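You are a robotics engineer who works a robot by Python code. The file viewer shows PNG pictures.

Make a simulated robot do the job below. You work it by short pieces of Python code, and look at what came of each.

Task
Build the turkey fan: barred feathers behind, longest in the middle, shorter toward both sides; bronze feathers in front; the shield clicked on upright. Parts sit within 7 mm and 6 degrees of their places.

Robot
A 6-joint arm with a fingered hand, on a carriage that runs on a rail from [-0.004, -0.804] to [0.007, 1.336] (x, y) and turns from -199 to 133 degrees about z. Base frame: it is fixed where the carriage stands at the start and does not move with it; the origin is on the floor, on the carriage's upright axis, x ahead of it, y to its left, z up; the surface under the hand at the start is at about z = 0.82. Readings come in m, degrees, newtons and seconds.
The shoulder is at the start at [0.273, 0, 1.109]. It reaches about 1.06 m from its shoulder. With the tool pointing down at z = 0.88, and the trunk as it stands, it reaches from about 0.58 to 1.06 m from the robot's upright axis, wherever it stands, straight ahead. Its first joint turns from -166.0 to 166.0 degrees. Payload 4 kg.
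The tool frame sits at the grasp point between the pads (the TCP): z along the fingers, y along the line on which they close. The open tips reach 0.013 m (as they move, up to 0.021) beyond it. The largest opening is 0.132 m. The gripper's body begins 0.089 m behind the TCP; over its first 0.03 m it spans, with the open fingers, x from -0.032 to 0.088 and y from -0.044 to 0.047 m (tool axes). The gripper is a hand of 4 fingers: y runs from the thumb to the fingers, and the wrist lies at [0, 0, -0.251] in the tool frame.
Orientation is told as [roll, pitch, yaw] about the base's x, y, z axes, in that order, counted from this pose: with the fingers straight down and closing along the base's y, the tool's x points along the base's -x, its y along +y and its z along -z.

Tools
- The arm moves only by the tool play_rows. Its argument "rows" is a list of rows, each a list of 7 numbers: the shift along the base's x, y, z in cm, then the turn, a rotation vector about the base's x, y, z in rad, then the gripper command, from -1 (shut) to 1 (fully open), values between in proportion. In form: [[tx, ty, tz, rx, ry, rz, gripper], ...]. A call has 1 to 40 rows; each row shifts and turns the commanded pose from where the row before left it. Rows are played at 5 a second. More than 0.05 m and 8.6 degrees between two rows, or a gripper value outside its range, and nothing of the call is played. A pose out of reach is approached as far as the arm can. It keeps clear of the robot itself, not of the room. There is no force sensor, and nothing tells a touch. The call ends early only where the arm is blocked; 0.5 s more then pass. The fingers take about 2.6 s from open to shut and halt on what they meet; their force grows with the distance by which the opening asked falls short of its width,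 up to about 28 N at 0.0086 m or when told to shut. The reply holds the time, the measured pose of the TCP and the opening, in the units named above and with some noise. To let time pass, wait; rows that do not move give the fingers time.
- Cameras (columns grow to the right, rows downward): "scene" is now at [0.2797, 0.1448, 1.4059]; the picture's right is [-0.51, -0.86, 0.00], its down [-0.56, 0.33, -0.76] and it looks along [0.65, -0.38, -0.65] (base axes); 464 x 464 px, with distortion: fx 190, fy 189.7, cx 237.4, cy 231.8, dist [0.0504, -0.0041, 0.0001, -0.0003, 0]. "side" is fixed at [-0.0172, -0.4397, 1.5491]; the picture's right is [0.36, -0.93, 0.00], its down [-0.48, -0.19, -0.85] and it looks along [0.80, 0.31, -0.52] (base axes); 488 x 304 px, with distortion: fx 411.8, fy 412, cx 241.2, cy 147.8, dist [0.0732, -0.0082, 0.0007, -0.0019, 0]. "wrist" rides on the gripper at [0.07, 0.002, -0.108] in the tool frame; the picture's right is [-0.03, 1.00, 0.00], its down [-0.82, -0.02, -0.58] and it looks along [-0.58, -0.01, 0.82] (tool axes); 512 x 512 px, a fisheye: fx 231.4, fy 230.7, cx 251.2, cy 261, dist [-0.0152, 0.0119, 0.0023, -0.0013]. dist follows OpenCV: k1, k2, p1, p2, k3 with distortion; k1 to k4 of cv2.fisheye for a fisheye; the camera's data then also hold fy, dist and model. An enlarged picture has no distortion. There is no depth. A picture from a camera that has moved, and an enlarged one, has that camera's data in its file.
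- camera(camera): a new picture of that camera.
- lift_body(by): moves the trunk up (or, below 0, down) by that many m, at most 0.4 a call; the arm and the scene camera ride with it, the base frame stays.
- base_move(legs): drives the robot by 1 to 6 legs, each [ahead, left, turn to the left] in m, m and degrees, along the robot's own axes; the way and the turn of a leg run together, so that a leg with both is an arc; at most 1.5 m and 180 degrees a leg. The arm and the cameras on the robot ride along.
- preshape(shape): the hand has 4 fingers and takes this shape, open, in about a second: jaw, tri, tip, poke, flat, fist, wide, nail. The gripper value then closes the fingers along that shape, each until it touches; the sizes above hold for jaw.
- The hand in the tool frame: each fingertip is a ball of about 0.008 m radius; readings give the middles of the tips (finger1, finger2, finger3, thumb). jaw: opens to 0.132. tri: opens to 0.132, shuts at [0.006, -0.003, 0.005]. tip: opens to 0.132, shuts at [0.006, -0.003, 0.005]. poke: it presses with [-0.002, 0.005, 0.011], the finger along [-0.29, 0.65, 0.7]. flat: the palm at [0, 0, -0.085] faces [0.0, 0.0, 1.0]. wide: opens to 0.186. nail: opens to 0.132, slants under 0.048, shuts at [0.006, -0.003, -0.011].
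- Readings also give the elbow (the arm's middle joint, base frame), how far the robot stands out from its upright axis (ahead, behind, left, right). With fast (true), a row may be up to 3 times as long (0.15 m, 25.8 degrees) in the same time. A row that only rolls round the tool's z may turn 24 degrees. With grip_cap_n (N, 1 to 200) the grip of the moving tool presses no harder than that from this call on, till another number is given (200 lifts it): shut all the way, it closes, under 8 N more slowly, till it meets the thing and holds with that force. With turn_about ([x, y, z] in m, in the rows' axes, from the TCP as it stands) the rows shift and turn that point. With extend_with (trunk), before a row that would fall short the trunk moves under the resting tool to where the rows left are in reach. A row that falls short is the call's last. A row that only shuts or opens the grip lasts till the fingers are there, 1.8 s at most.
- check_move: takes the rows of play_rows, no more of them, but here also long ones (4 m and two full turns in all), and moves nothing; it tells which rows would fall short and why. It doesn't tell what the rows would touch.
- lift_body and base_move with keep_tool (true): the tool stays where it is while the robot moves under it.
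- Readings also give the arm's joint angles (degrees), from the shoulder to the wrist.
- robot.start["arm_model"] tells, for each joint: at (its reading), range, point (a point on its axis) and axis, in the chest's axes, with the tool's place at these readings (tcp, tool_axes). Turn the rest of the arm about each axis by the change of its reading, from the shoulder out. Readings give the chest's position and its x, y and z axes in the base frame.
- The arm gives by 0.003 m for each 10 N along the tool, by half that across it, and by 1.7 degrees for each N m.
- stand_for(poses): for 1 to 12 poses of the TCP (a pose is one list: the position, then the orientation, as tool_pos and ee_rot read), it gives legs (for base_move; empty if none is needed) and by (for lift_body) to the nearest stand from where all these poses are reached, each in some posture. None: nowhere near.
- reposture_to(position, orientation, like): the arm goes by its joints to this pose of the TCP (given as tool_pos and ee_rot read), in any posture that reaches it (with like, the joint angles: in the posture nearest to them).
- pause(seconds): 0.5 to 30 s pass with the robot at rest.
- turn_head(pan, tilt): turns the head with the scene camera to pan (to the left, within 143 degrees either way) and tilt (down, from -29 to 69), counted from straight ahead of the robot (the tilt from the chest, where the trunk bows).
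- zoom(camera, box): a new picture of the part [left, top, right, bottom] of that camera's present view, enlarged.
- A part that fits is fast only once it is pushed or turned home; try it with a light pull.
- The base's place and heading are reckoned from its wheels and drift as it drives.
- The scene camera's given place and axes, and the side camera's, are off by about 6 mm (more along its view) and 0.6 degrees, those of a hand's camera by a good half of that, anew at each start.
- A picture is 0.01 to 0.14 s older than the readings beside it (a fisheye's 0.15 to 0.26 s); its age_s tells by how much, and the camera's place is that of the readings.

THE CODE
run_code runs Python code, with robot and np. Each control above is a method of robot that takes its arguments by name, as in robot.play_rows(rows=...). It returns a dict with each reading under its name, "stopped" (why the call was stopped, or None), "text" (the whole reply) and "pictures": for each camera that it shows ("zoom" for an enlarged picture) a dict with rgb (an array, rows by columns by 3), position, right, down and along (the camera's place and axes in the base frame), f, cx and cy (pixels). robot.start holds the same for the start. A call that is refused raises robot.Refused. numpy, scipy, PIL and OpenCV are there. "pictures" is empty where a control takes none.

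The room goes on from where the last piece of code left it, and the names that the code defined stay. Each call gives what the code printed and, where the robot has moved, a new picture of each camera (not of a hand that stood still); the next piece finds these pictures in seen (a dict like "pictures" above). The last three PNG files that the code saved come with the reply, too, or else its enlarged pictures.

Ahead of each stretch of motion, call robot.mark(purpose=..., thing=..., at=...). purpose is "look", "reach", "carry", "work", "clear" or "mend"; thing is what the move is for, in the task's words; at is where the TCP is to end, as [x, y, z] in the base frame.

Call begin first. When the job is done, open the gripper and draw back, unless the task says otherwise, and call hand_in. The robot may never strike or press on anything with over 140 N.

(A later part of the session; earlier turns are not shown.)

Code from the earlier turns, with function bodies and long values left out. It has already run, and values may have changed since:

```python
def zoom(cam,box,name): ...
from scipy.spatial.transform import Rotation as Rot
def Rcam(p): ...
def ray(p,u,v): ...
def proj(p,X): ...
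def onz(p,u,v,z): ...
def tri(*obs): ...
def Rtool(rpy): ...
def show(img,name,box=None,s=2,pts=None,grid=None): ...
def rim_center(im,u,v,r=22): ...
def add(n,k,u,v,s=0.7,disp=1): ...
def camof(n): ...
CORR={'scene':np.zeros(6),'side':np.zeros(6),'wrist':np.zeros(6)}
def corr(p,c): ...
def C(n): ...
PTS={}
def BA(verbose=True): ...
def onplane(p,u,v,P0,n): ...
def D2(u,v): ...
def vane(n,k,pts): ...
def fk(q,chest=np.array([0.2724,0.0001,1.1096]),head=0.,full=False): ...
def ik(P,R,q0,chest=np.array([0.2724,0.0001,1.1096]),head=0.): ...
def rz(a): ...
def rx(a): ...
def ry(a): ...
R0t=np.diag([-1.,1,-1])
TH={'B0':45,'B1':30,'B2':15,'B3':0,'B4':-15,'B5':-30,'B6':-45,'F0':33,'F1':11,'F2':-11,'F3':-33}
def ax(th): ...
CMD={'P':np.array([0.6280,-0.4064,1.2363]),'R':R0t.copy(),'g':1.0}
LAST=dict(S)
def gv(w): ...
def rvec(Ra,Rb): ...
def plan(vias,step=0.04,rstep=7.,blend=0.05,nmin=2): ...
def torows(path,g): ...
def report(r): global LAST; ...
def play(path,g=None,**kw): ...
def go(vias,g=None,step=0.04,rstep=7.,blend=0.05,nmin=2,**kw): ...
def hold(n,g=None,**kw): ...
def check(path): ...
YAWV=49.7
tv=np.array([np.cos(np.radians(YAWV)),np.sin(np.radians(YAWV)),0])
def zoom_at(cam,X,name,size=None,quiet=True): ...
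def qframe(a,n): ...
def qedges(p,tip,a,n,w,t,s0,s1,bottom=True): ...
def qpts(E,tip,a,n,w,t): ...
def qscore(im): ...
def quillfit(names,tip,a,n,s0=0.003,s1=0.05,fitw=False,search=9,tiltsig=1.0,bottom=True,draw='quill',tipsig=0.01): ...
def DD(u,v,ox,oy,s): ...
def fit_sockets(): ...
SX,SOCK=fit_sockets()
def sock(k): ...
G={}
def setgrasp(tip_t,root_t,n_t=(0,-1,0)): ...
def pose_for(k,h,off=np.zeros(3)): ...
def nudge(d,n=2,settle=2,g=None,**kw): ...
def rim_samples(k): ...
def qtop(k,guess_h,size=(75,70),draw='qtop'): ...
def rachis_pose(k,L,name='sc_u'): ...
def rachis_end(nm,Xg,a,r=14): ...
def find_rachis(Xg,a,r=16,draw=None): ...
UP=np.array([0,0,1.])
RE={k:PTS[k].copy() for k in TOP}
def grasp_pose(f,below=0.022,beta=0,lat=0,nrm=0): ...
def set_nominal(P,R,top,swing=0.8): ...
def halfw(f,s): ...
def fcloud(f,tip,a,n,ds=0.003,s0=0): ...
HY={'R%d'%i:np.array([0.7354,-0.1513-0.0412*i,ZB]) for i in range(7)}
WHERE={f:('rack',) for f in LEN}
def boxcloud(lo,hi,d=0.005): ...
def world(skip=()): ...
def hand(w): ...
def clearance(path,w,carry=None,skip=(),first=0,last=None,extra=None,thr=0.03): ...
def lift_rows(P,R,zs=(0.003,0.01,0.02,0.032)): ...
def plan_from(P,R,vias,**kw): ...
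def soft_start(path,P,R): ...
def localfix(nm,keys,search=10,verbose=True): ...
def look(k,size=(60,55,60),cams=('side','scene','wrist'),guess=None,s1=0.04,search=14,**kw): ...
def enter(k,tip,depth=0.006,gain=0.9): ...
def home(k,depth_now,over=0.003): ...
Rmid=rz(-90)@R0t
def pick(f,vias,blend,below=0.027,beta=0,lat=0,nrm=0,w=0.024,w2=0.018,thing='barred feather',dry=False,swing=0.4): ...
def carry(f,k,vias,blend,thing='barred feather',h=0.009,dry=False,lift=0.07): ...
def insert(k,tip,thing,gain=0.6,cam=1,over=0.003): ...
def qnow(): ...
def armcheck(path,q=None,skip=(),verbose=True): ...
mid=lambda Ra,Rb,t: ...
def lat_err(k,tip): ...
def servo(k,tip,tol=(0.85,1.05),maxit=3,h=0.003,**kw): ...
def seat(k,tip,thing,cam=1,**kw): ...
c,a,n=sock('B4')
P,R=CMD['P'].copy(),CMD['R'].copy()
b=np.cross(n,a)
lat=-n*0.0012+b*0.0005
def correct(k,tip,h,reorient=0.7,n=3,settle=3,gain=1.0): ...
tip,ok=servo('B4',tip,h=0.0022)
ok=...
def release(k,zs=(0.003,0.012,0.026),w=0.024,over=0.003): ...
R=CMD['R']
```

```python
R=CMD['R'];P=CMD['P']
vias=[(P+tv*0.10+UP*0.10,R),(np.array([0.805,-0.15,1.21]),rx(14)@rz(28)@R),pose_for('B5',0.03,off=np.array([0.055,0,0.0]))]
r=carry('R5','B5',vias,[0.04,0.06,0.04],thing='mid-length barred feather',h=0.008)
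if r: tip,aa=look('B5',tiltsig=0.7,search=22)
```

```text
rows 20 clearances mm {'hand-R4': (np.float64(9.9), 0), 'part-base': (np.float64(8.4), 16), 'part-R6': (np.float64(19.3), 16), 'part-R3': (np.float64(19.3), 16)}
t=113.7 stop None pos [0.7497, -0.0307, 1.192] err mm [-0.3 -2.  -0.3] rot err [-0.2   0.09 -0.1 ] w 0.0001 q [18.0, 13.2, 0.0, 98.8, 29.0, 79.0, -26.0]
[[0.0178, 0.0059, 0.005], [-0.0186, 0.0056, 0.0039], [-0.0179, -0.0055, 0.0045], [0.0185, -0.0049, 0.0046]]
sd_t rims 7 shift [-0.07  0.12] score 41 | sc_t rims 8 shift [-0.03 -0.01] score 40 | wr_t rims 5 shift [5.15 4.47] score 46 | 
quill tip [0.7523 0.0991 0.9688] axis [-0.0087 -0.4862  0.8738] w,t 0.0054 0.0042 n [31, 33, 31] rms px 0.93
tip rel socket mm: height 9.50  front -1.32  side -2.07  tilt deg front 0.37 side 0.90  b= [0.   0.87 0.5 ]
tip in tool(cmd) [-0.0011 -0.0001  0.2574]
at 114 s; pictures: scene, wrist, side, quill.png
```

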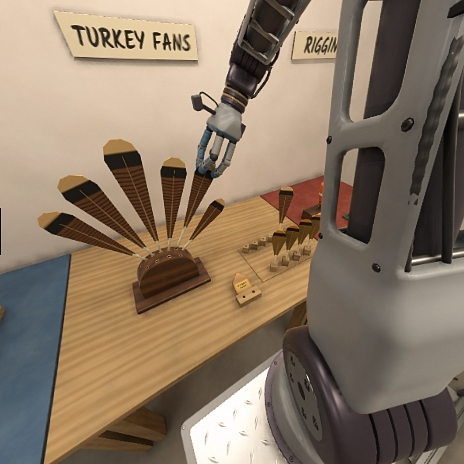

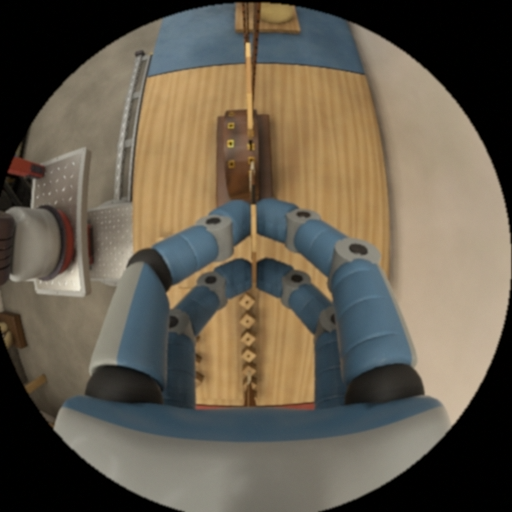

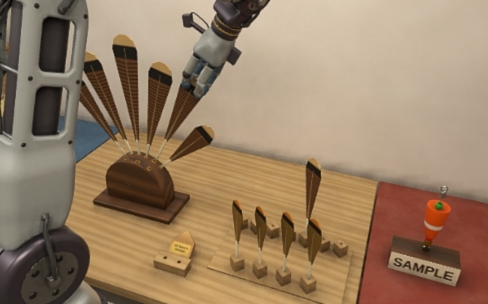

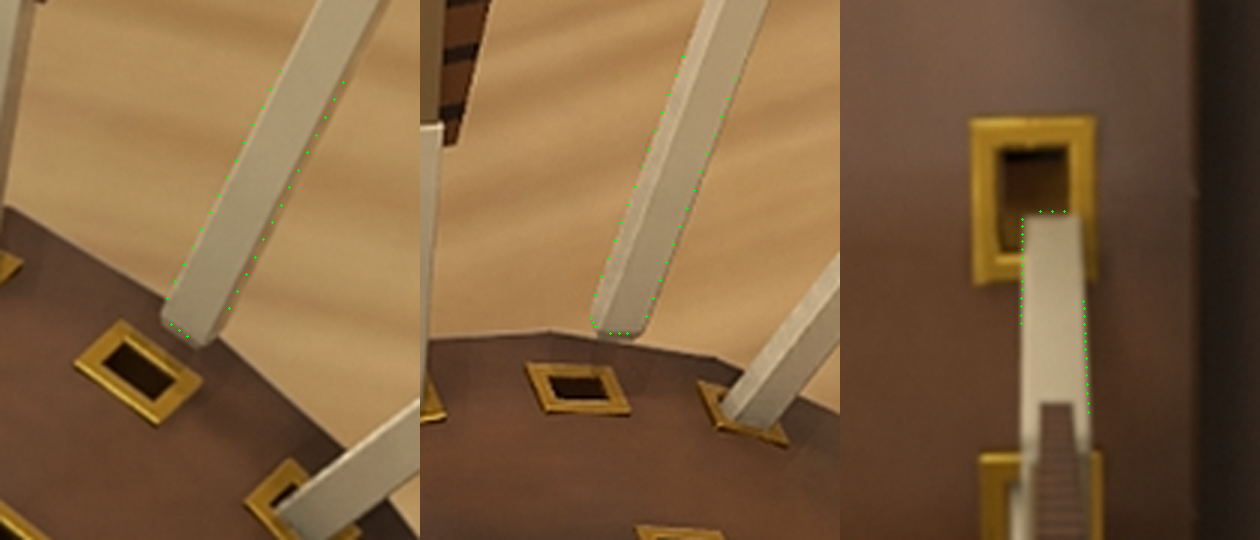

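```python
def enter(k,tip,depth=0.005,gain=0.9):
    P,R=CMD['P'].copy(),CMD['R'].copy();c,a,nn=sock(k);d=c-tip;h=-(d@a);lat=(d-a*(d@a))*gain
    hs=list(np.linspace(h,-depth,6)[1:])+[-depth]*2
    r=play([(P+lat+a*(x-h),R) for x in hs]);print(r['fingertips'])
    return qtop(k,-depth)
def insert(k,tip,thing,gain=0.6,cam=1,over=0.003):
    robot.mark(purpose='work',thing=thing,at=(CMD['P']-sock(k)[1]*0.037).tolist())
    hs=enter(k,tip,gain=gain);d=0.078-hs[cam]
    if not 0.003<d<0.009: print('NOT ENTERED?');return False
    hs=home(k,d,over=over);return abs(0.078-hs[cam]-0.034)<0.0015
tip,ok=seat('B5',tip,'mid-length barred feather',)
```

```text
misalignment deg 0.55
t=115.0 stop None pos [0.7473, -0.0244, 1.1886] err mm [-1.6  0.   0.2] rot err [-0.2   0.09 -0.1 ] w 0.0001 q [17.6, 12.9, 0.0, 99.7, 29.1, 78.3, -25.9]
sd_t rims 6 shift [-0.06  0.1 ] score 38 | sc_t rims 7 shift [-0.    0.01] score 40 | wr_t rims 4 shift [-0.84  1.57] score 37 | 
quill tip [0.7501 0.1039 0.9649] axis [-0.0069 -0.4835  0.8753] w,t 0.0055 0.004 n [31, 34, 31] rms px 0.95
tip rel socket mm: height 3.67  front 0.94  side 0.16  tilt deg front 0.27 side 1.08  b= [0.   0.87 0.5 ]
tip in tool(cmd) [-0.0006 -0.0012  0.2578]
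misalignment deg 0.36
t=115.9 stop None pos [0.7494, -0.0246, 1.1862] err mm [-0.2 -0.4 -1.5] rot err [-0.2   0.09 -0.1 ] w 0.0001 q [17.5, 13.1, 0.0, 99.6, 29.2, 78.2, -25.9]
sd_t rims 6 shift [-0.06  0.1 ] score 38 | sc_t rims 7 shift [-0.    0.02] score 40 | wr_t rims 4 shift [2.18 2.55] score 43 | 
quill tip [0.7513 0.1043 0.9641] axis [-0.0075 -0.4876  0.873 ] w,t 0.0054 0.004 n [31, 34, 28] rms px 0.61
tip rel socket mm: height 2.87  front -0.28  side 0.16  tilt deg front 0.31 side 0.81  b= [0.   0.87 0.5 ]
tip in tool(cmd) [-0.0005 -0.0007  0.2579]
t=117.4 stop None pos [0.7492, -0.0215, 1.1802] err mm [-0.3 -1.2 -0.7] rot err [-0.2   0.09 -0.1 ] w 0.0001 q [17.1, 13.2, 0.0, 100.6, 29.4, 77.1, -26.1]
[[0.0178, 0.0059, 0.005], [-0.0186, 0.0056, 0.0039], [-0.0179, -0.0055, 0.0045], [0.0185, -0.0049, 0.0046]]
quill top over mouth (scene, side) mm [73.5 73.7] -> depth [4.5 4.3]
t=119.5 stop None pos [0.7486, -0.0074, 1.1541] err mm [-0.9 -3.3  1.4] rot err [-0.1   0.09 -0.1 ] w 0.0001 q [15.6, 13.8, 0.0, 103.9, 30.3, 73.0, -26.9]
[[0.0178, 0.0048, 0.0041], [-0.0186, 0.0056, 0.0039], [-0.0179, -0.0055, 0.0045], [0.0185, -0.0049, 0.0046]]
quill top over mouth (scene, side) mm [44.4 44.1] -> depth [33.6 33.9]
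seated True
at 120 s; pictures: scene, wrist, side, quill.png, qtop.png
```

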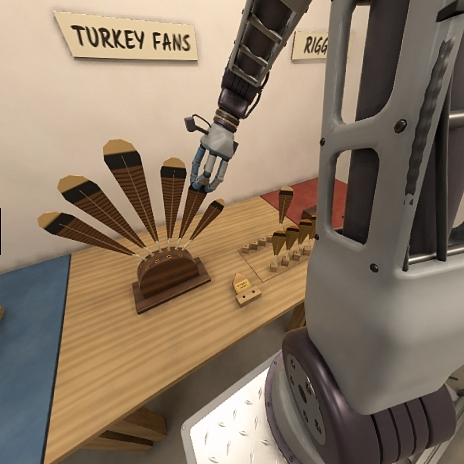

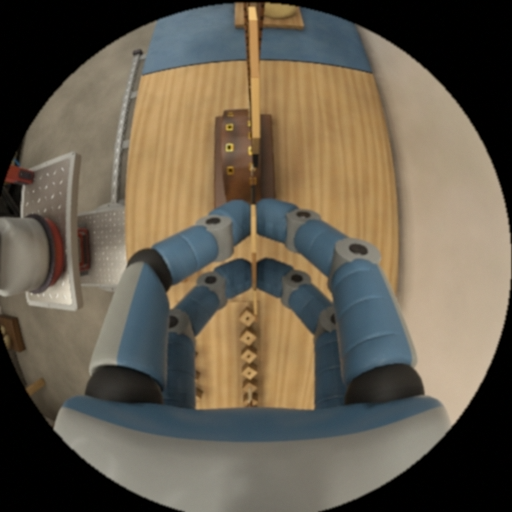

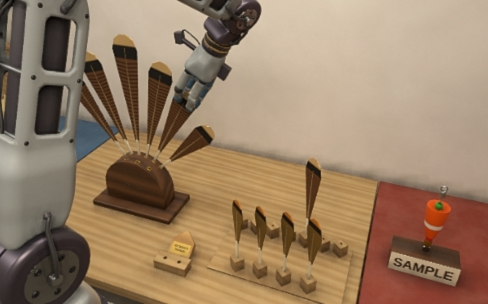

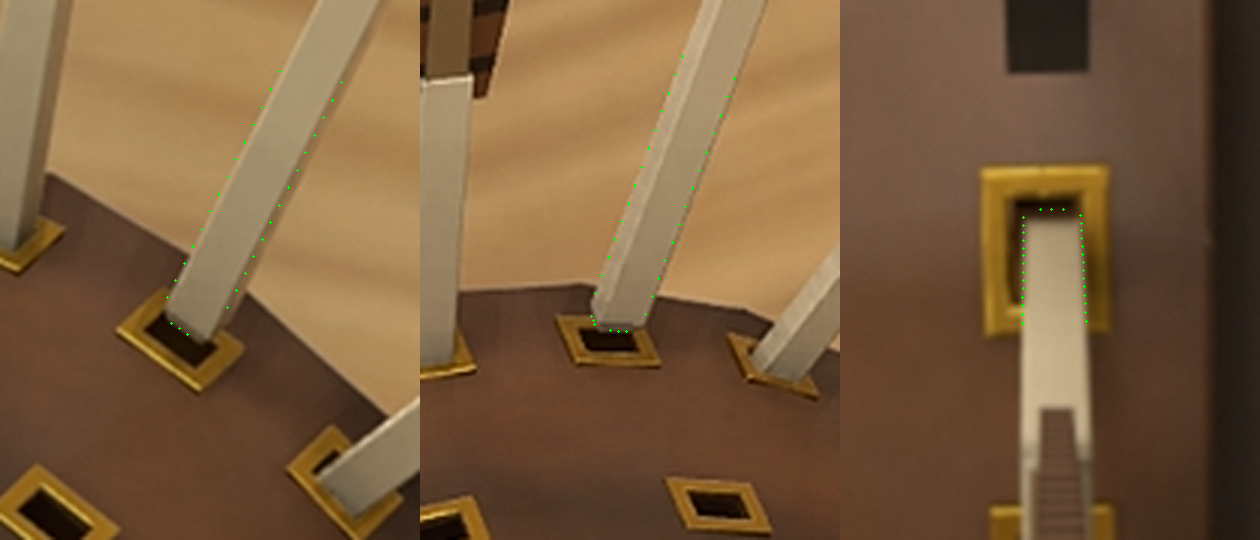

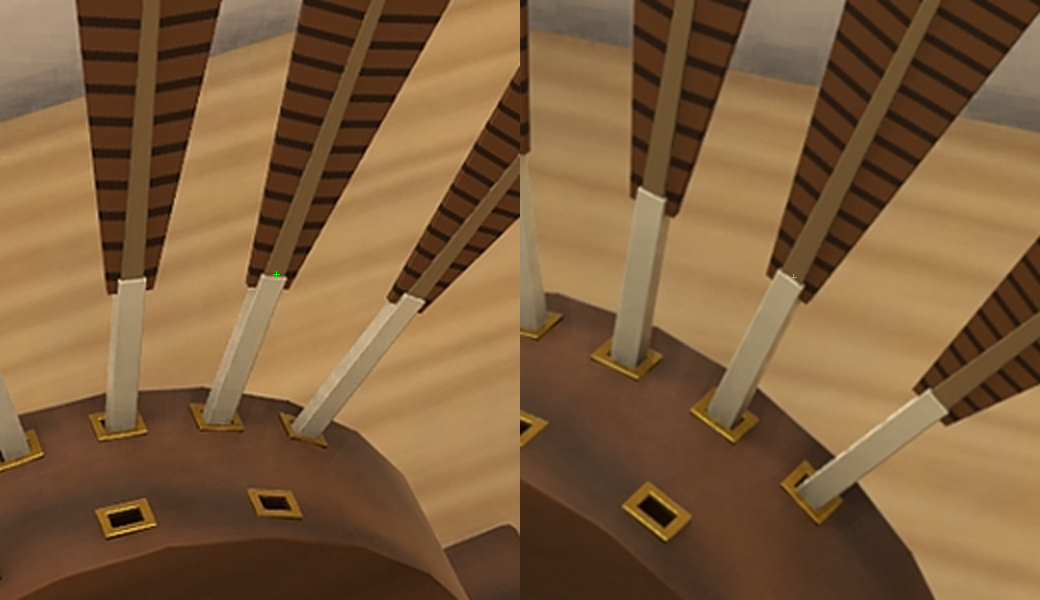

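```python
c,a,n=sock('B0')
for beta in(0,-10,-18):
    R2=rx(-45-beta)@Rmid;P2=c+a*(0.215+0.03)
    print(beta,ik(P2,R2,np.array([-45,45,60,-25,100,48.]))[0].round(0));
    rr=robot.check_move(rows=torows([(np.array([0.66,0.1,1.25]),Rmid),(P2,R2)],-1));print(rr['text'][:200])
def Rfront(az,inc,roll):
    """hand pointing along azimuth az, inc below the horizontal, camera side up, then rolled about its own z"""
    z=np.array([np.cos(np.radians(inc)),0,-np.sin(np.radians(inc))]);x=np.array([np.sin(np.radians(inc)),0,np.cos(np.radians(inc))])
    return rz(az)@np.stack([x,np.cross(z,x),z],1)@rz(roll)
poses={}
for i in(0,3): poses['Q%d'%i]=(np.array([*HY['Q%d'%i][:2],0.92]),Rfront(YAWV-90,0,0))
for k in('F0','F3'):
    c,a,n=sock(k);poses[k]=(c+a*0.058,Rfront(0,0,-TH[k]));poses[k+'back']=(c+a*0.1+n*0.06,Rfront(0,0,-TH[k]))
poses['Sp']=(np.array([0.6,-0.048,0.85]),Rfront(0,30,0));poses['St']=(np.array([0.68,0.15,0.895]),Rfront(0,30,180))
for y0,hd,dz in[(0.45,0,0),(0.55,0,0),(0.55,0,-0.1),(0.35,25,0),(0.2,45,0),(0,90,0),(0.6,-30,0),(0.7,-45,0)]:
    ch=np.array([0,y0,1.1096+dz])+rz(hd)@[0.2724,0,0];print('stand',y0,hd,dz,ch)
    for k,(P,R) in poses.items():
        w=P-R[:,2]*0.251-ch;az=np.degrees(np.arctan2(w[1],w[0]))
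        q,e=ik(P,R,np.array([hd-az,40,110,40 if k[0]!='Q' else 30,-60,0. if k!='St' else -150]),ch,hd)
        print('   ',k,q.round(0),round(e,4),'wrist r %.2f'%np.hypot(*w[:2]))
```

```text
0 [-50.  53.  47. -30. 113.  46.]
every row is in reach
fingertips at the last pose, as now bent (base frame): [[0.758, 0.396, 1.104], [0.758, 0.371, 1.13], [0.747, 0.371, 1.13], [0.747, 0.396, 1.104]]
-10 [-48.  48.  55. -23. 104.  47.]
every row is in reach
fingertips at the last pose, as now bent (base frame): [[0.758, 0.399, 1.106], [0.758, 0.369, 1.127], [0.747, 0.369, 1.127], [0.747, 0.399, 1.106]]
-18 [-46.  43.  60. -18.  97.  47.]
every row is in reach
fingertips at the last pose, as now bent (base frame): [[0.758, 0.401, 1.108], [0.758, 0.369, 1.124], [0.747, 0.369, 1.124], [0.747, 0.401, 1.108]]
stand 0.45 0 0 [0.2724 0.45   1.1096]
    Q0 [ 74.  61. 109. -34. -81.  96.] 0.0 wrist r 0.50
    Q3 [ 78.  71.  76. -42. -64. 112.] 0.0 wrist r 0.66
    F0 [ 48.  44. 146. -49. -97.  49.] 0.0 wrist r 0.29
    F0back [ 55.  38. 156. -56. -98.  45.] 0.0 wrist r 0.24
    F3 [ 63.  46. 126. -63. -86. 130.] 0.0 wrist r 0.43
    F3back [ 71.  41. 127. 108.  86. -46.] 0.0 wrist r 0.42
    Sp [  78.   54.  110.  273.  -58. -251.] 0.0 wrist r 0.51
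    St [ 58.  42. 138. -58. -60. -90.] 0.0 wrist r 0.36
stand 0.55 0 0 [0.2724 0.55   1.1096]
    Q0 [ 76.  66.  90. -38. -71. 105.] 0.0 wrist r 0.59
    Q3 [ 79.  85.  41. -54. -51. 131.] 0.0 wrist r 0.75
    F0 [ 58.  45. 134. -58. -89.  58.] 0.0 wrist r 0.37
    F0back [ 65.  38. 143. -65. -90.  56.] 0.0 wrist r 0.33
    F3 [ 68.  51. 110. 111.  83. -39.] 0.0 wrist r 0.52
    F3back [ 75.  46. 110. 104.  84. -34.] 0.0 wrist r 0.52
    Sp [  80.   60.   90.  263.  -59. -236.] 0.0 wrist r 0.61
    St [ 65.  45. 123. -71. -56. -77.] 0.0 wrist r 0.44
stand 0.55 0 -0.1 [0.2724 0.55   1.0096]
    Q0 [ 76.  54.  95. -40. -66. 109.] 0.0 wrist r 0.59
    Q3 [ 79.  73.  50. -56. -50. 134.] 0.0 wrist r 0.75
    F0 [ 58.  29. 136. -59. -82.  70.] 0.0 wrist r 0.37
    F0back [ 65.  20. 144. -66. -83.  72.] 0.0 wrist r 0.33
    F3 [ 68.  39. 112. 109.  79. -29.] 0.0 wrist r 0.52
    F3back [ 75.  35. 111. 103.  82. -24.] 0.0 wrist r 0.52
    Sp [ 80.  50.  93.  78.  60. -47.] 0.0 wrist r 0.61
    St [ 65.  32. 125. -80. -53. -63.] 0.0 wrist r 0.44
stand 0.35 25 0 [0.2469 0.4651 1.1096]
    Q0 [ 96.  62. 105. -32. -78.  97.] 0.0 wrist r 0.52
    Q3 [101.  73.  70. -42. -61. 114.] 0.0 wrist r 0.68
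    F0 [ 72.  44. 142. -47. -94.  52.] 0.0 wrist r 0.32
    F0back [ 77.  38. 152. -53. -96.  49.] 0.0 wrist r 0.27
    F3 [ 86.  47. 121. -61. -84. 133.] 0.0 wrist r 0.45
    F3back [ 94.  42. 123. 110.  85. -43.] 0.0 wrist r 0.45
    Sp [ 100.   55.  106.  273.  -57. -248.] 0.0 wrist r 0.53
    St [ 81.  43. 133. -57. -58. -86.] 0.0 wrist r 0.38
stand 0.2 45 0 [0.1926 0.3926 1.1096]
    Q0 [107.  60. 113. -22. -83.  93.] 0.0 wrist r 0.47
    Q3 [114.  68.  83. -32. -65. 105.] 0.0 wrist r 0.62
    F0 [ 75.  44. 143. -31. -96.  54.] 0.0 wrist r 0.32
    F0back [  78.   38.  154.  -33. -100.   51.] 0.0 wrist r 0.26
    F3 [ 95.  46. 126. 130.  85. -51.] 0.0 wrist r 0.42
    F3back [103.  40. 130. -58. -85. 131.] 0.0 wrist r 0.41
    Sp [112.  53. 115. 106.  56. -77.] 0.0 wrist r 0.48
    St [ 87.  42. 136. -42. -59. -89.] 0.0 wrist r 0.36
stand 0 90 0 [0.     0.2724 1.1096]
    Q0 [126.  61. 107.   5. -78.  89.] 0.0 wrist r 0.51
    Q3 [138.  68.  84.  -9. -62.  94.] 0.0 wrist r 0.62
    F0 [ 95.  48. 118.  -5. -76.  58.] 0.0 wrist r 0.47
    F0back [ 93.  40. 130.  -3. -80.  57.] 0.0 wrist r 0.41
    F3 [113.  50. 111. -25. -73. 131.] 0.0 wrist r 0.51
    F3back [119.  43. 120. -30. -75. 131.] 0.0 wrist r 0.47
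    Sp [130.  54. 112. -47. -49. 102.] 0.0 wrist r 0.50
    St [105.  47. 117. -18. -45. -84.] 0.0 wrist r 0.48
stand 0.6 -30 0 [0.2359 0.4638 1.1096]
    Q0 [ 40.  62. 104. -31. -78.  97.] 0.0 wrist r 0.52
    Q3 [ 45.  73.  70. -41. -60. 113.] 0.0 wrist r 0.68
    F0 [ 15.  44. 141. -45. -94.  53.] 0.0 wrist r 0.33
    F0back [ 20.  38. 151. -51. -96.  50.] 0.0 wrist r 0.27
    F3 [ 30.  47. 121. 120.  84. -47.] 0.0 wrist r 0.46
    F3back [ 38.  42. 123. 112.  84. -43.] 0.0 wrist r 0.45
    Sp [  44.   55.  106.  274.  -57. -248.] 0.0 wrist r 0.53
    St [ 24.  43. 133. -56. -57. -86.] 0.0 wrist r 0.39
stand 0.7 -45 0 [0.1926 0.5074 1.1096]
    Q0 [ 23.  65.  93. -29. -71. 100.] 0.0 wrist r 0.58
    Q3 [ 27.  80.  52. -43. -51. 121.] 0.0 wrist r 0.73
    F0 [  0.  45. 132. -45. -88.  59.] 0.0 wrist r 0.39
    F0back [  5.  38. 142. -50. -90.  57.] 0.0 wrist r 0.33
    F3 [ 13.  50. 110. 121.  80. -40.] 0.0 wrist r 0.52
    F3back [ 20.  46. 113. 113.  81. -37.] 0.0 wrist r 0.51
    Sp [  26.   59.   95.  272.  -55. -239.] 0.0 wrist r 0.59
    St [  8.  45. 123. -60. -53. -78.] 0.0 wrist r 0.45
at 120 s; pictures: scene, wrist, side
```

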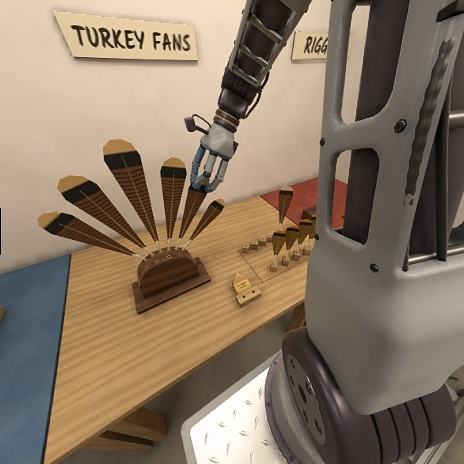

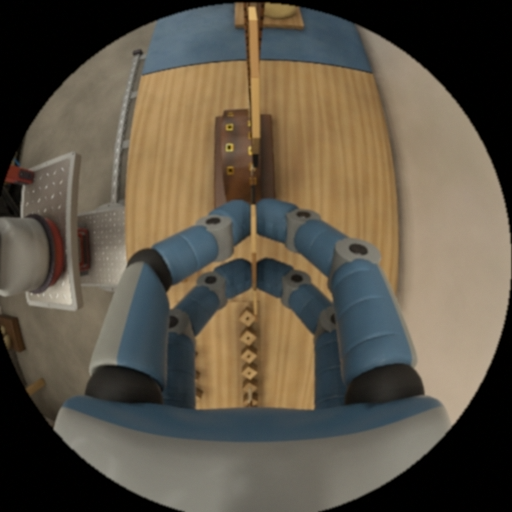

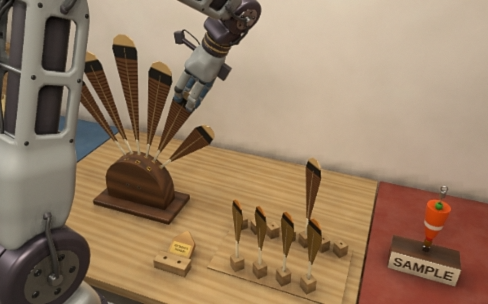

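```python
a=sock('B5')[1]
robot.mark(purpose='clear',thing='mid-length barred feather',at=(CMD['P']+a*0.04).tolist())
release('B5');WHERE['R5']=('B5',)
X=find_rachis(RE['R4'],UP,r=14);print((X-RE['R4'])*1000)
if np.linalg.norm(X-RE['R4'])<0.008: RE['R4']=np.array([X[0],X[1],RE['R4'][2]])
R=CMD['R']
r=pick('R4',[(CMD['P']+a*0.035,R)],[0.03],below=0.026,beta=-10,thing='short barred feather')
```

```text
t=121.0 stop None pos [0.749, -0.0202, 1.1776] err mm [-0.3 -1.6 -0.2] rot err [-0.2   0.09 -0.1 ] w 0.0237 q [17.0, 13.2, 0.0, 101.0, 29.4, 76.6, -26.2]
rachis end [ 0.7342 -0.3168  1.0429] miss mm [0.0852 0.0852]
[-0.1265  0.1627  0.3602]
rows 11 clearances mm {'hand-R5': (np.float64(13.3), 0), 'hand-R4': (np.float64(16.0), 10)}
rows 15 clearances mm {}
t=124.4 stop None pos [0.7325, -0.3181, 1.0495] err mm [-2.3  0.2 -1. ] rot err [0.28 0.02 0.04] w 0.0178 q [39.3, 26.1, 0.0, 97.7, 12.2, 56.6, -5.7]
t=125.7 stop None pos [0.7325, -0.3183, 1.0496] err mm [-2.3 -0.  -0.9] rot err [ 0.22 -0.05 -0.08] w 0.0001 q [39.3, 26.1, 0.0, 97.7, 12.2, 56.6, -5.7]
[[0.0178, 0.0071, 0.0046], [-0.0181, 0.0059, 0.0044], [-0.0179, -0.0059, 0.0054], [0.017, -0.0054, 0.0054]] 0.0001
at 126 s; pictures: scene, wrist, side, grasp.png
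```

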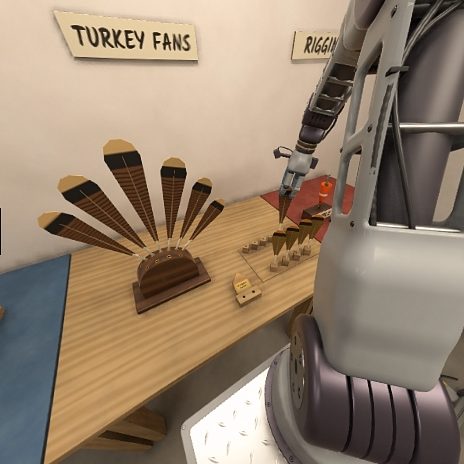

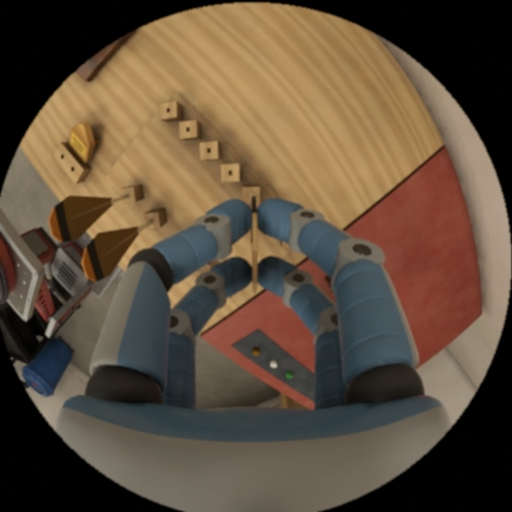

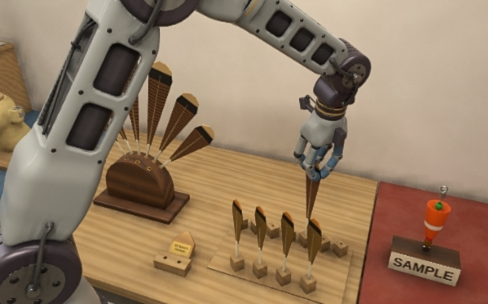

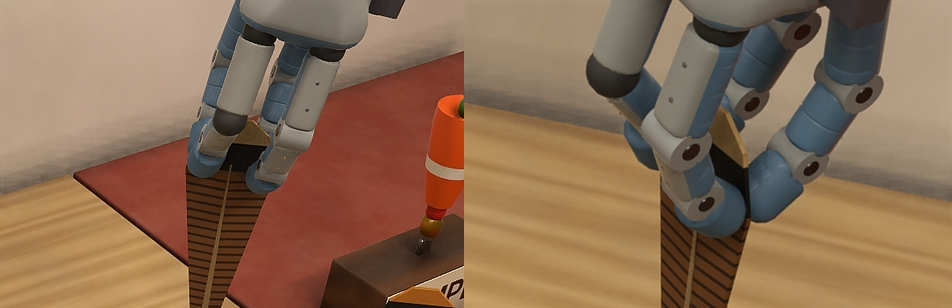

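```python
R=CMD['R'];P=CMD['P'];P1,R1=pose_for('B0',0.008)
vias=[(np.array([0.70,-0.19,1.19]),rx(8)@rz(32)@R@rz(0)),(np.array([0.662,-0.05,1.22]),mid(rx(10)@Rmid,R1,0.05)),(np.array([0.662,0.24,1.20]),mid(rx(10)@Rmid,R1,0.65)),pose_for('B0',0.032,off=np.array([-0.06,0,0.0]))]
path=plan([(P+UP*0.07,R)]+vias+[(P1,R1)],blend=[0.03,0.05,0.07,0.07,0.04]);armcheck(path,skip=('R4',))
r=carry('R4','B0',vias,[0.05,0.07,0.07,0.04],thing='short barred feather',h=0.008,dry=True)
```

```text
arm clearance (np.float64(0.069), np.str_('R2'), 15) wall 0.244 table 0.353 limit margin [114.  72.  37. 140.  14. 119.] max step [8. 7. 8. 4. 5. 9.]
rows 32 clearances mm {'part-base': (np.float64(8.3), 28), 'part-R1': (np.float64(19.3), 28)}
not played
at 126 s; pictures: none, as the robot has not moved
```

```python
r=carry('R4','B0',vias,[0.05,0.07,0.07,0.04],thing='short barred feather',h=0.008)
if r: tip,aa=look('B0',cams=('side','wrist'),tiltsig=0.7,search=22)
```

```text
rows 32 clearances mm {'part-base': (np.float64(8.3), 28), 'part-R1': (np.float64(19.3), 28)}
t=132.2 stop None pos [0.753, 0.3745, 1.1084] err mm [ 0.9  0.6 -0.2] rot err [-0.   -0.13 -0.14] w 0.0001 q [-47.3, 45.9, 0.0, 59.5, -23.4, 100.6, 48.6]
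[[0.0178, 0.0071, 0.0046], [-0.0182, 0.0058, 0.0042], [-0.0169, -0.0046, 0.0041], [0.018, -0.0039, 0.0036]]
sd_t rims 4 shift [-0.1   0.04] score 34 | wr_t rims 4 shift [ -3.67 -17.73] score 24 | 
quill tip [0.7677 0.2335 0.943 ] axis [0.0056 0.7047 0.7094] w,t 0.0059 0.004 n [33] rms px 0.25
tip rel socket mm: height 10.88  front -15.82  side 17.16  tilt deg front -0.15 side -0.19  b= [ 0.    0.71 -0.71]
tip in tool(cmd) [-0.02    0.0147  0.2163]
at 132 s; pictures: scene, wrist, side, quill.png
```

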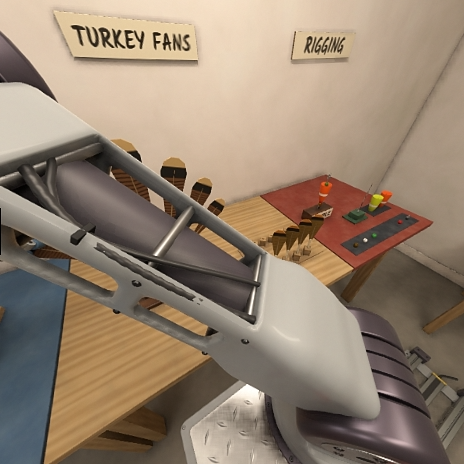

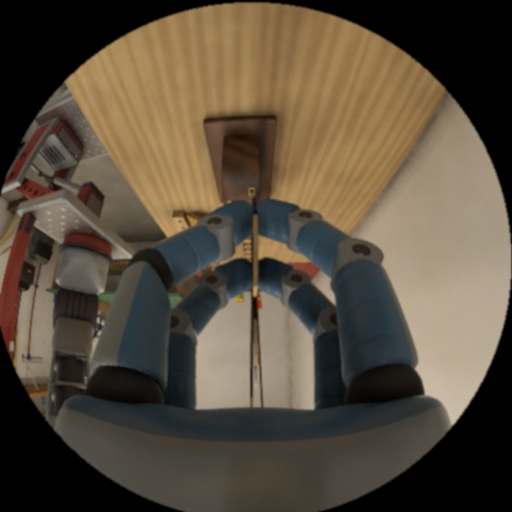

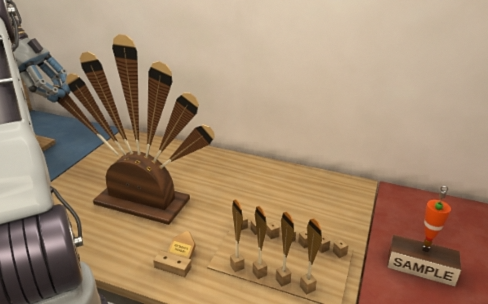

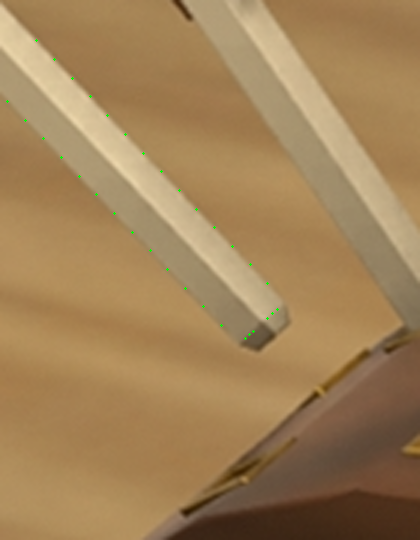

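```python
def look(k,size=(60,55,60),cams=('side','scene','wrist'),guess=None,s1=0.04,search=14,wkeys=None,**kw):
    c,a,n=sock(k);names=[]
    near=sorted(SOCK,key=lambda q:np.linalg.norm(SOCK[q]-c))[0:8]
    Pm,Rm=CMD['P'],CMD['R']
    if guess is None: guess=Pm+Rm@G['tip']
    if (guess-c)@a<0.006: near=near[1:]
    for cam,sz in zip(('side','scene','wrist'),size):
        if cam not in cams: continue
        nm={'side':'sd_t','scene':'sc_t','wrist':'wr_t'}[cam];zoom_at(cam,c+a*0.008+n*0.006,nm,size=sz);sh=localfix(nm,wkeys if cam=='wrist' and wkeys else near,search=36 if cam=='wrist' else 5)
        if sh is not None or cam!='wrist': names.append(nm)
    print()
    assert len(names)>1,'one view only'
    tip,aa=quillfit(names,guess,Rm@G['F'][:,0],Rm@G['F'][:,1],s1=s1,search=search,**kw)
    a,n,b=qframe(a,n);d=(tip-c)*1000
    print('tip rel socket mm: height %.2f  front %.2f  side %.2f'%(d@a,d@n,d@b),' tilt deg front %.2f side %.2f'%(np.degrees(aa@n),np.degrees(aa@b)),' b=',b.round(2))
    print('tip in tool(cmd)',Rm.T@(tip-Pm))
    return tip,aa
tip,aa=look('B0',cams=('side','wrist'),tiltsig=0.7,search=22,wkeys=['B0'],size=(60,55,45))
show('wr_t','wr_t',s=1,pts=proj(C('wr_t'),np.concatenate([rim_samples('B0')[0][::3],[tip]])));
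```

```text
sd_t rims 4 shift [-0.1   0.04] score 34 | wr_t rims 1 shift [ -3.21 -19.57] score 61 | 
quill tip [0.752  0.2198 0.9552] axis [0.0048 0.708  0.7062] w,t 0.0059 0.0043 n [33, 31] rms px 0.56
tip rel socket mm: height 9.88  front -0.16  side -1.19  tilt deg front -0.10 side 0.08  b= [ 0.    0.71 -0.71]
tip in tool(cmd) [-0.0382 -0.0009  0.214 ]
at 132 s; pictures: quill.png, wr_t.png
```

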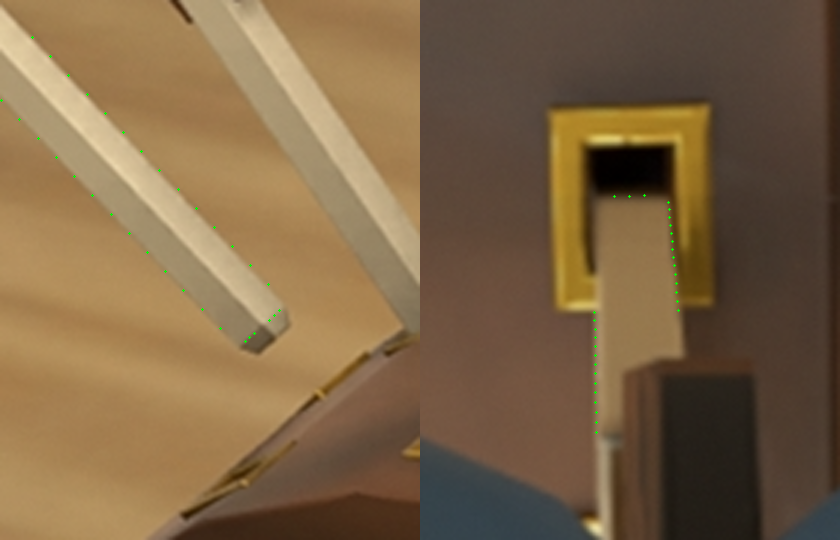

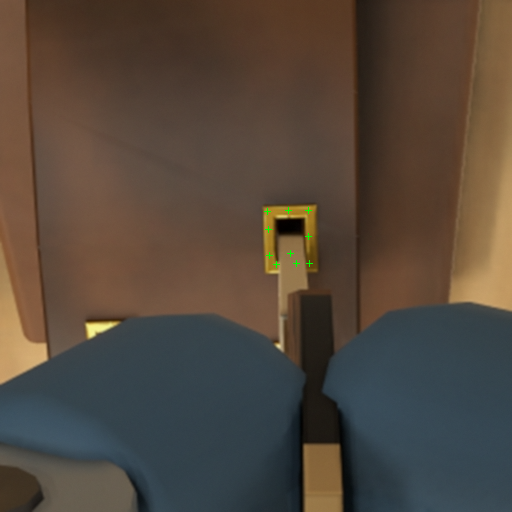

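```python
tip,ok=seat('B0',tip,'short barred feather',cams=('side','wrist'),wkeys=['B0'],size=(60,55,45))
```

```text
misalignment deg 0.32
t=133.5 stop None pos [0.7526, 0.3706, 1.1022] err mm [ 0.7  0.1 -1.5] rot err [-0.   -0.13 -0.14] w 0.0001 q [-47.1, 45.6, 0.0, 61.0, -23.5, 99.5, 48.9]
sd_t rims 4 shift [-0.1   0.03] score 34 | wr_t rims 1 shift [  5.17 -21.88] score 55 | 
quill tip [0.7518 0.2134 0.9484] axis [0.0066 0.72   0.6939] w,t 0.0059 0.0043 n [31, 31] rms px 0.72
tip rel socket mm: height 0.50  front -0.04  side -0.90  tilt deg front -0.20 side 1.06  b= [ 0.    0.71 -0.71]
tip in tool(cmd) [-0.0396 -0.0009  0.2173]
t=135.0 stop None pos [0.7514, 0.367, 1.0978] err mm [-0.5  0.  -1.6] rot err [-0.   -0.13 -0.14] w 0.0001 q [-46.9, 45.2, 0.0, 62.4, -23.5, 98.5, 49.1]
[[0.0178, 0.0071, 0.0046], [-0.0182, 0.0058, 0.0042], [-0.0169, -0.0046, 0.0041], [0.018, -0.0039, 0.0036]]
quill top over mouth (scene, side) mm [35.1 74.3] -> depth [42.9  3.7]
t=137.1 stop None pos [0.7509, 0.3459, 1.076] err mm [-0.9  2.3 -0. ] rot err [ 0.2  -0.21 -0.08] w 0.0001 q [-45.7, 43.3, 0.0, 69.3, -23.8, 93.3, 50.1]
[[0.0178, 0.0071, 0.0046], [-0.0182, 0.0058, 0.0042], [-0.0169, -0.0046, 0.0041], [0.018, -0.0039, 0.0036]]
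quill top over mouth (scene, side) mm [51.1 44.8] -> depth [26.9 33.2]
seated True
at 137 s; pictures: scene, wrist, side, quill.png, qtop.png
```

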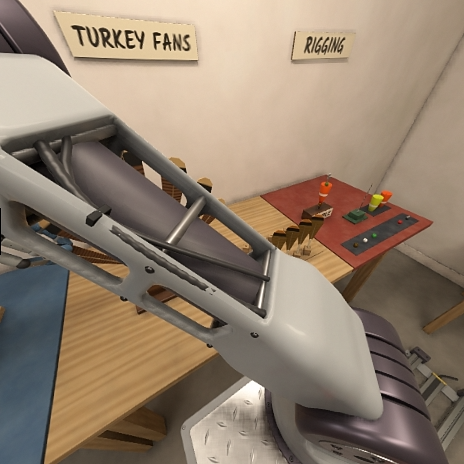

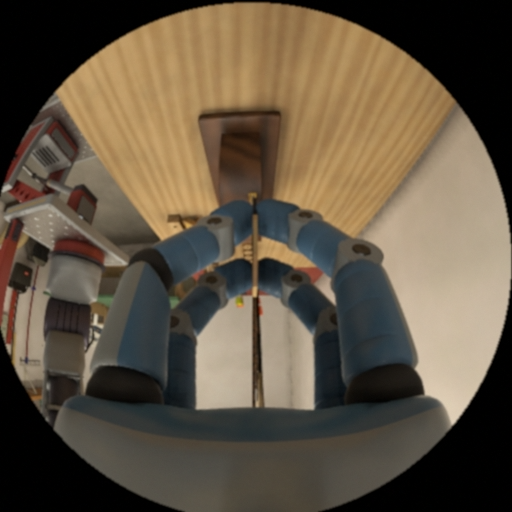

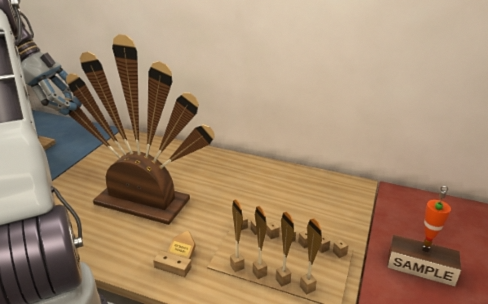

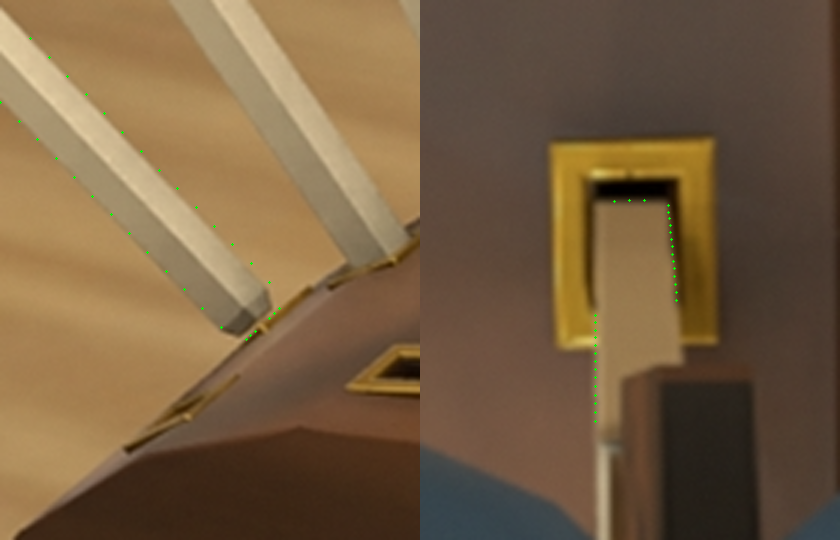

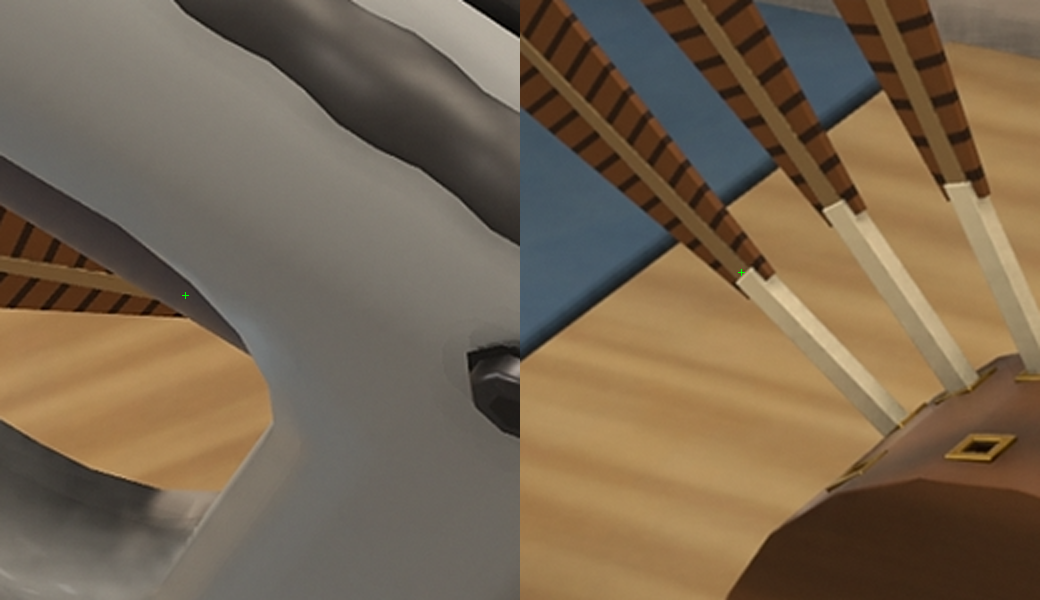

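```python
a=sock('B0')[1];Pk=np.array([0.63,0.33,1.17])
robot.mark(purpose='clear',thing='short barred feather',at=Pk.tolist())
release('B0');WHERE['R4']=('B0',)
R=CMD['R'];path=plan([(CMD['P']+a*0.035,R),(Pk,rx(-8)@Rmid)],blend=[0.025])
o=clearance(path,0.024);armcheck(path)
if min(v[0] for v in o.values())>0.005: play(path+[path[-1]],[gv(0.024)]*3+[gv(0.066)]*(len(path)-2))
SG=0.154
for y0 in(0.55,0.57,0.59):
    ch=np.array([0.2724,y0,1.1096]);print(y0)
    poses={}
    for i in(0,3): poses['Q%d'%i]=(HY['Q%d'%i]+UP*SG,Rfront(YAWV-90,0,0))
    for k in('F0','F3'):
        c,a,n=sock(k);poses[k]=(c+a*(SG+0.02),Rfront(0,0,-TH[k]));poses[k+'back']=(c+a*(SG-0.034)+n*0.05,Rfront(0,0,-TH[k]))
    for k,(P,R) in poses.items():
        q,e=ik(P,R,np.array([70,50,100,125,75,-70.]),ch,0);print('   ',k,q.round(0),round(e,4))
print(robot.stand_for(poses=[[*P.tolist(),*Rot.from_matrix(R@R0t).as_euler('xyz',degrees=True).tolist()] for P,R in poses.values()])['text'])
```

```text
t=138.5 stop None pos [0.7517, 0.3614, 1.099] err mm [ 0.   0.8 -0.5] rot err [ 0.1  -0.13 -0.34] w 0.0226 q [-46.5, 44.6, 0.0, 63.5, -23.6, 97.9, 49.0]
rows 7 clearances mm {'hand-R1': (np.float64(14.9), 2), 'hand-R4': (np.float64(12.8), 0)}
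arm clearance (np.float64(0.107), np.str_('R1'), 0) wall 0.244 table 0.367 limit margin [116.  73.  51. 140.  14. 122.] max step [ 1.  8. 11.  4.  7.  1.]
t=140.3 stop None pos [0.629, 0.3272, 1.1679] err mm [-1.  -2.8 -2.1] rot err [ 0.2  -0.1  -0.29] w 0.065 q [-45.5, 13.9, 0.0, 96.5, -5.7, 75.2, 47.6]
0.55
    Q0 [ 76.  58.  94. 141.  68. -73.] 0.0
    Q3 [ 79.  77.  48. 125.  50. -48.] 0.0
    F0 [  52.   27.  145.  127.   85. -116.] 0.0
    F0back [  63.   35.  144.  117.   90. -122.] 0.0
    F3 [ 70.  44. 100. 106.  79. -23.] 0.0
    F3back [ 74.  45. 108. 104.  83. -31.] 0.0
0.57
    Q0 [ 77.  60.  89. 139.  66. -71.] 0.0
    Q3 [ 79.  81.  38. 121.  47. -42.] 0.0
    F0 [  55.   27.  142.  125.   84. -114.] 0.0
    F0back [  64.   35.  142.  116.   89. -120.] 0.0
    F3 [ 71.  46.  96. 105.  78. -20.] 0.0
    F3back [ 75.  47. 104. 103.  83. -29.] 0.0
0.59
    Q0 [ 77.  62.  85. 138.  64. -68.] 0.0
    Q3 [ 80.  90.  19. 111.  43. -28.] 0.0
    F0 [  56.   28.  139.  123.   83. -113.] 0.0
    F0back [  66.   36.  139.  114.   88. -118.] 0.0
    F3 [ 72.  48.  92. 104.  78. -18.] 0.0
    F3back [ 75.  48. 101. 103.  82. -27.] 0.0
legs: []
by: 0.2
at 140 s; pictures: scene, wrist, side
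```

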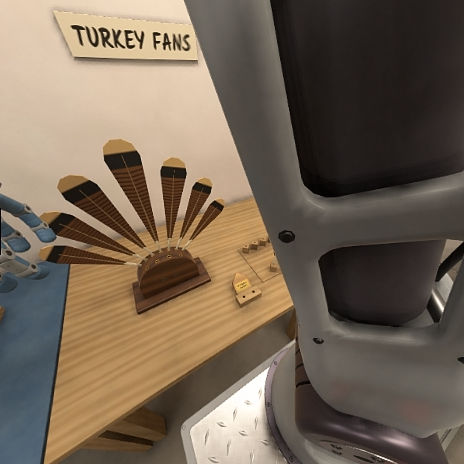

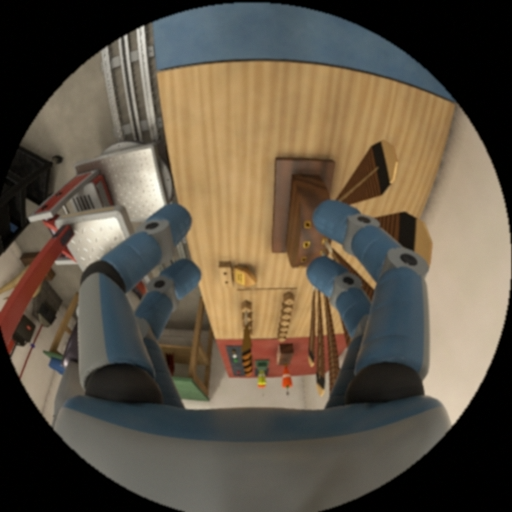

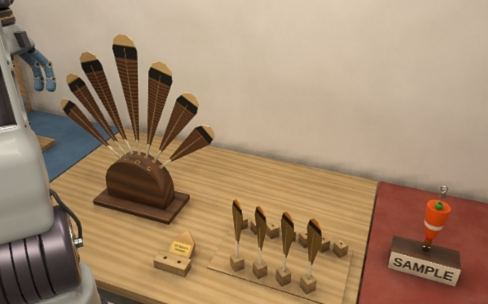

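```python
for q in('Q0','Q1','Q2','Q3'):
    print(q,proj(corr(seen['side'],CORR['side']),RE[q]))
robot.mark(purpose='reach',thing='bronze feather',at=(HY['Q0']+UP*SG).tolist())
r=robot.base_move(legs=[[0,0.565,0]],keep_tool=True);print(r['text']);report(r)
```

```text
Q0 [[237.0234 212.408 ]]
Q1 [[260.0507 218.9508]]
Q2 [[286.9031 225.0428]]
Q3 [[313.7167 231.9772]]
time: 151.9
tool_pos: [0.6293, 0.3233, 1.1673]
ee_rot: [-0.1, -7.9, -90.1]
width: 0.0651
shape: jaw
fingertips: [[0.0178, 0.0402, 0.0052], [-0.0188, 0.0414, 0.0063], [-0.0182, -0.0406, 0.0059], [0.0176, -0.0401, 0.0065]]
joint angles: [29.8, 0.9, 0.0, 113.0, -7.8, 62.4, -26.2]
elbow: [0.3166, 0.5366, 1.5338]
trunk travel left (down, up): [-0.425, 0.203]
robot x, y, heading: [0.0046, 0.56, -0.1]
stands out: [0.696, 0.3, 1.008, 1.594]
chest position: [0.2759, 0.5592, 1.109]
chest axes: [[1.0, 0.0022, 0.0], [-0.0022, 1.0, 0.0], [0.0, 0.0, 1.0]]
head pan, tilt: [-30.5, 40.6]
t=151.9 stop None pos [0.6293, 0.3233, 1.1673] err mm [-0.7 -6.7 -2.7] rot err [ 0.1   0.1  -0.11] w 0.0651 q [29.8, 0.9, 0.0, 113.0, -7.8, 62.4, -26.2]
at 152 s; pictures: scene, wrist, side
```

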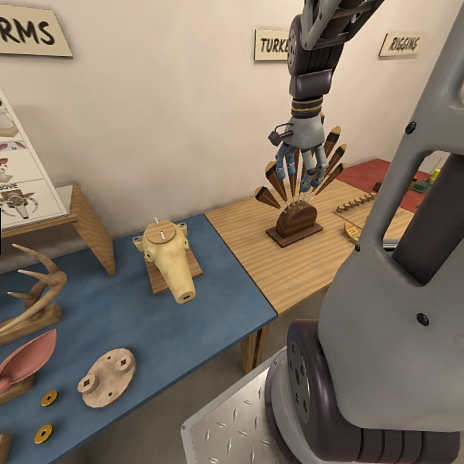

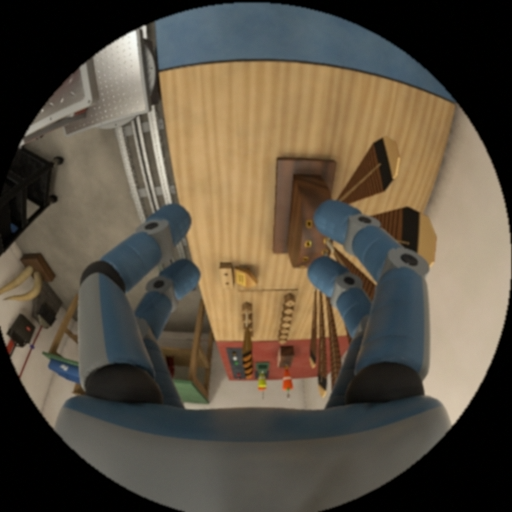

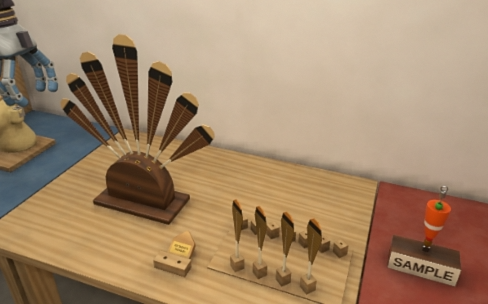

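```python
print({k:v for k,v in seen['side'].items() if k in('position','right','along')});print({k:v for k,v in seen['scene'].items() if k in('position','right','along')})
STAND={'chest':np.array([0.2759,0.5592,1.109]),'head':-0.126}
CMD['P']=np.array(LAST['tool_pos']);CMD['R']=rx(-8)@Rmid
zoom_at('scene',np.array([.72,.15,.92]),'sc2_base',size=70);zoom_at('scene',np.array([.62,-.1,.85]),'sc2_shield',size=70);zoom_at('wrist',np.array([.59,-.06,.85]),'wr3_shield',size=70)
allp=[PTS[k] for k in PTS if k[0] not in 'Rt']+[SOCK['B0'],SOCK['B1'],SOCK['F0']]
for nm in('sc2_base','sc2_shield','wr3_shield'): show(nm,nm,s=2,pts=proj(C(nm),allp))
```

```text
{'position': array([-0.0172, -0.4397,  1.5491]), 'right': array([ 0.3606, -0.9327,  0.    ]), 'along': array([ 0.7975,  0.3083, -0.5186])}
{'position': array([0.2823, 0.7042, 1.4059]), 'right': array([-0.5052, -0.863 ,  0.    ]), 'along': array([ 0.6551, -0.3835, -0.651 ])}
at 152 s; pictures: sc2_base.png, sc2_shield.png, wr3_shield.png
```

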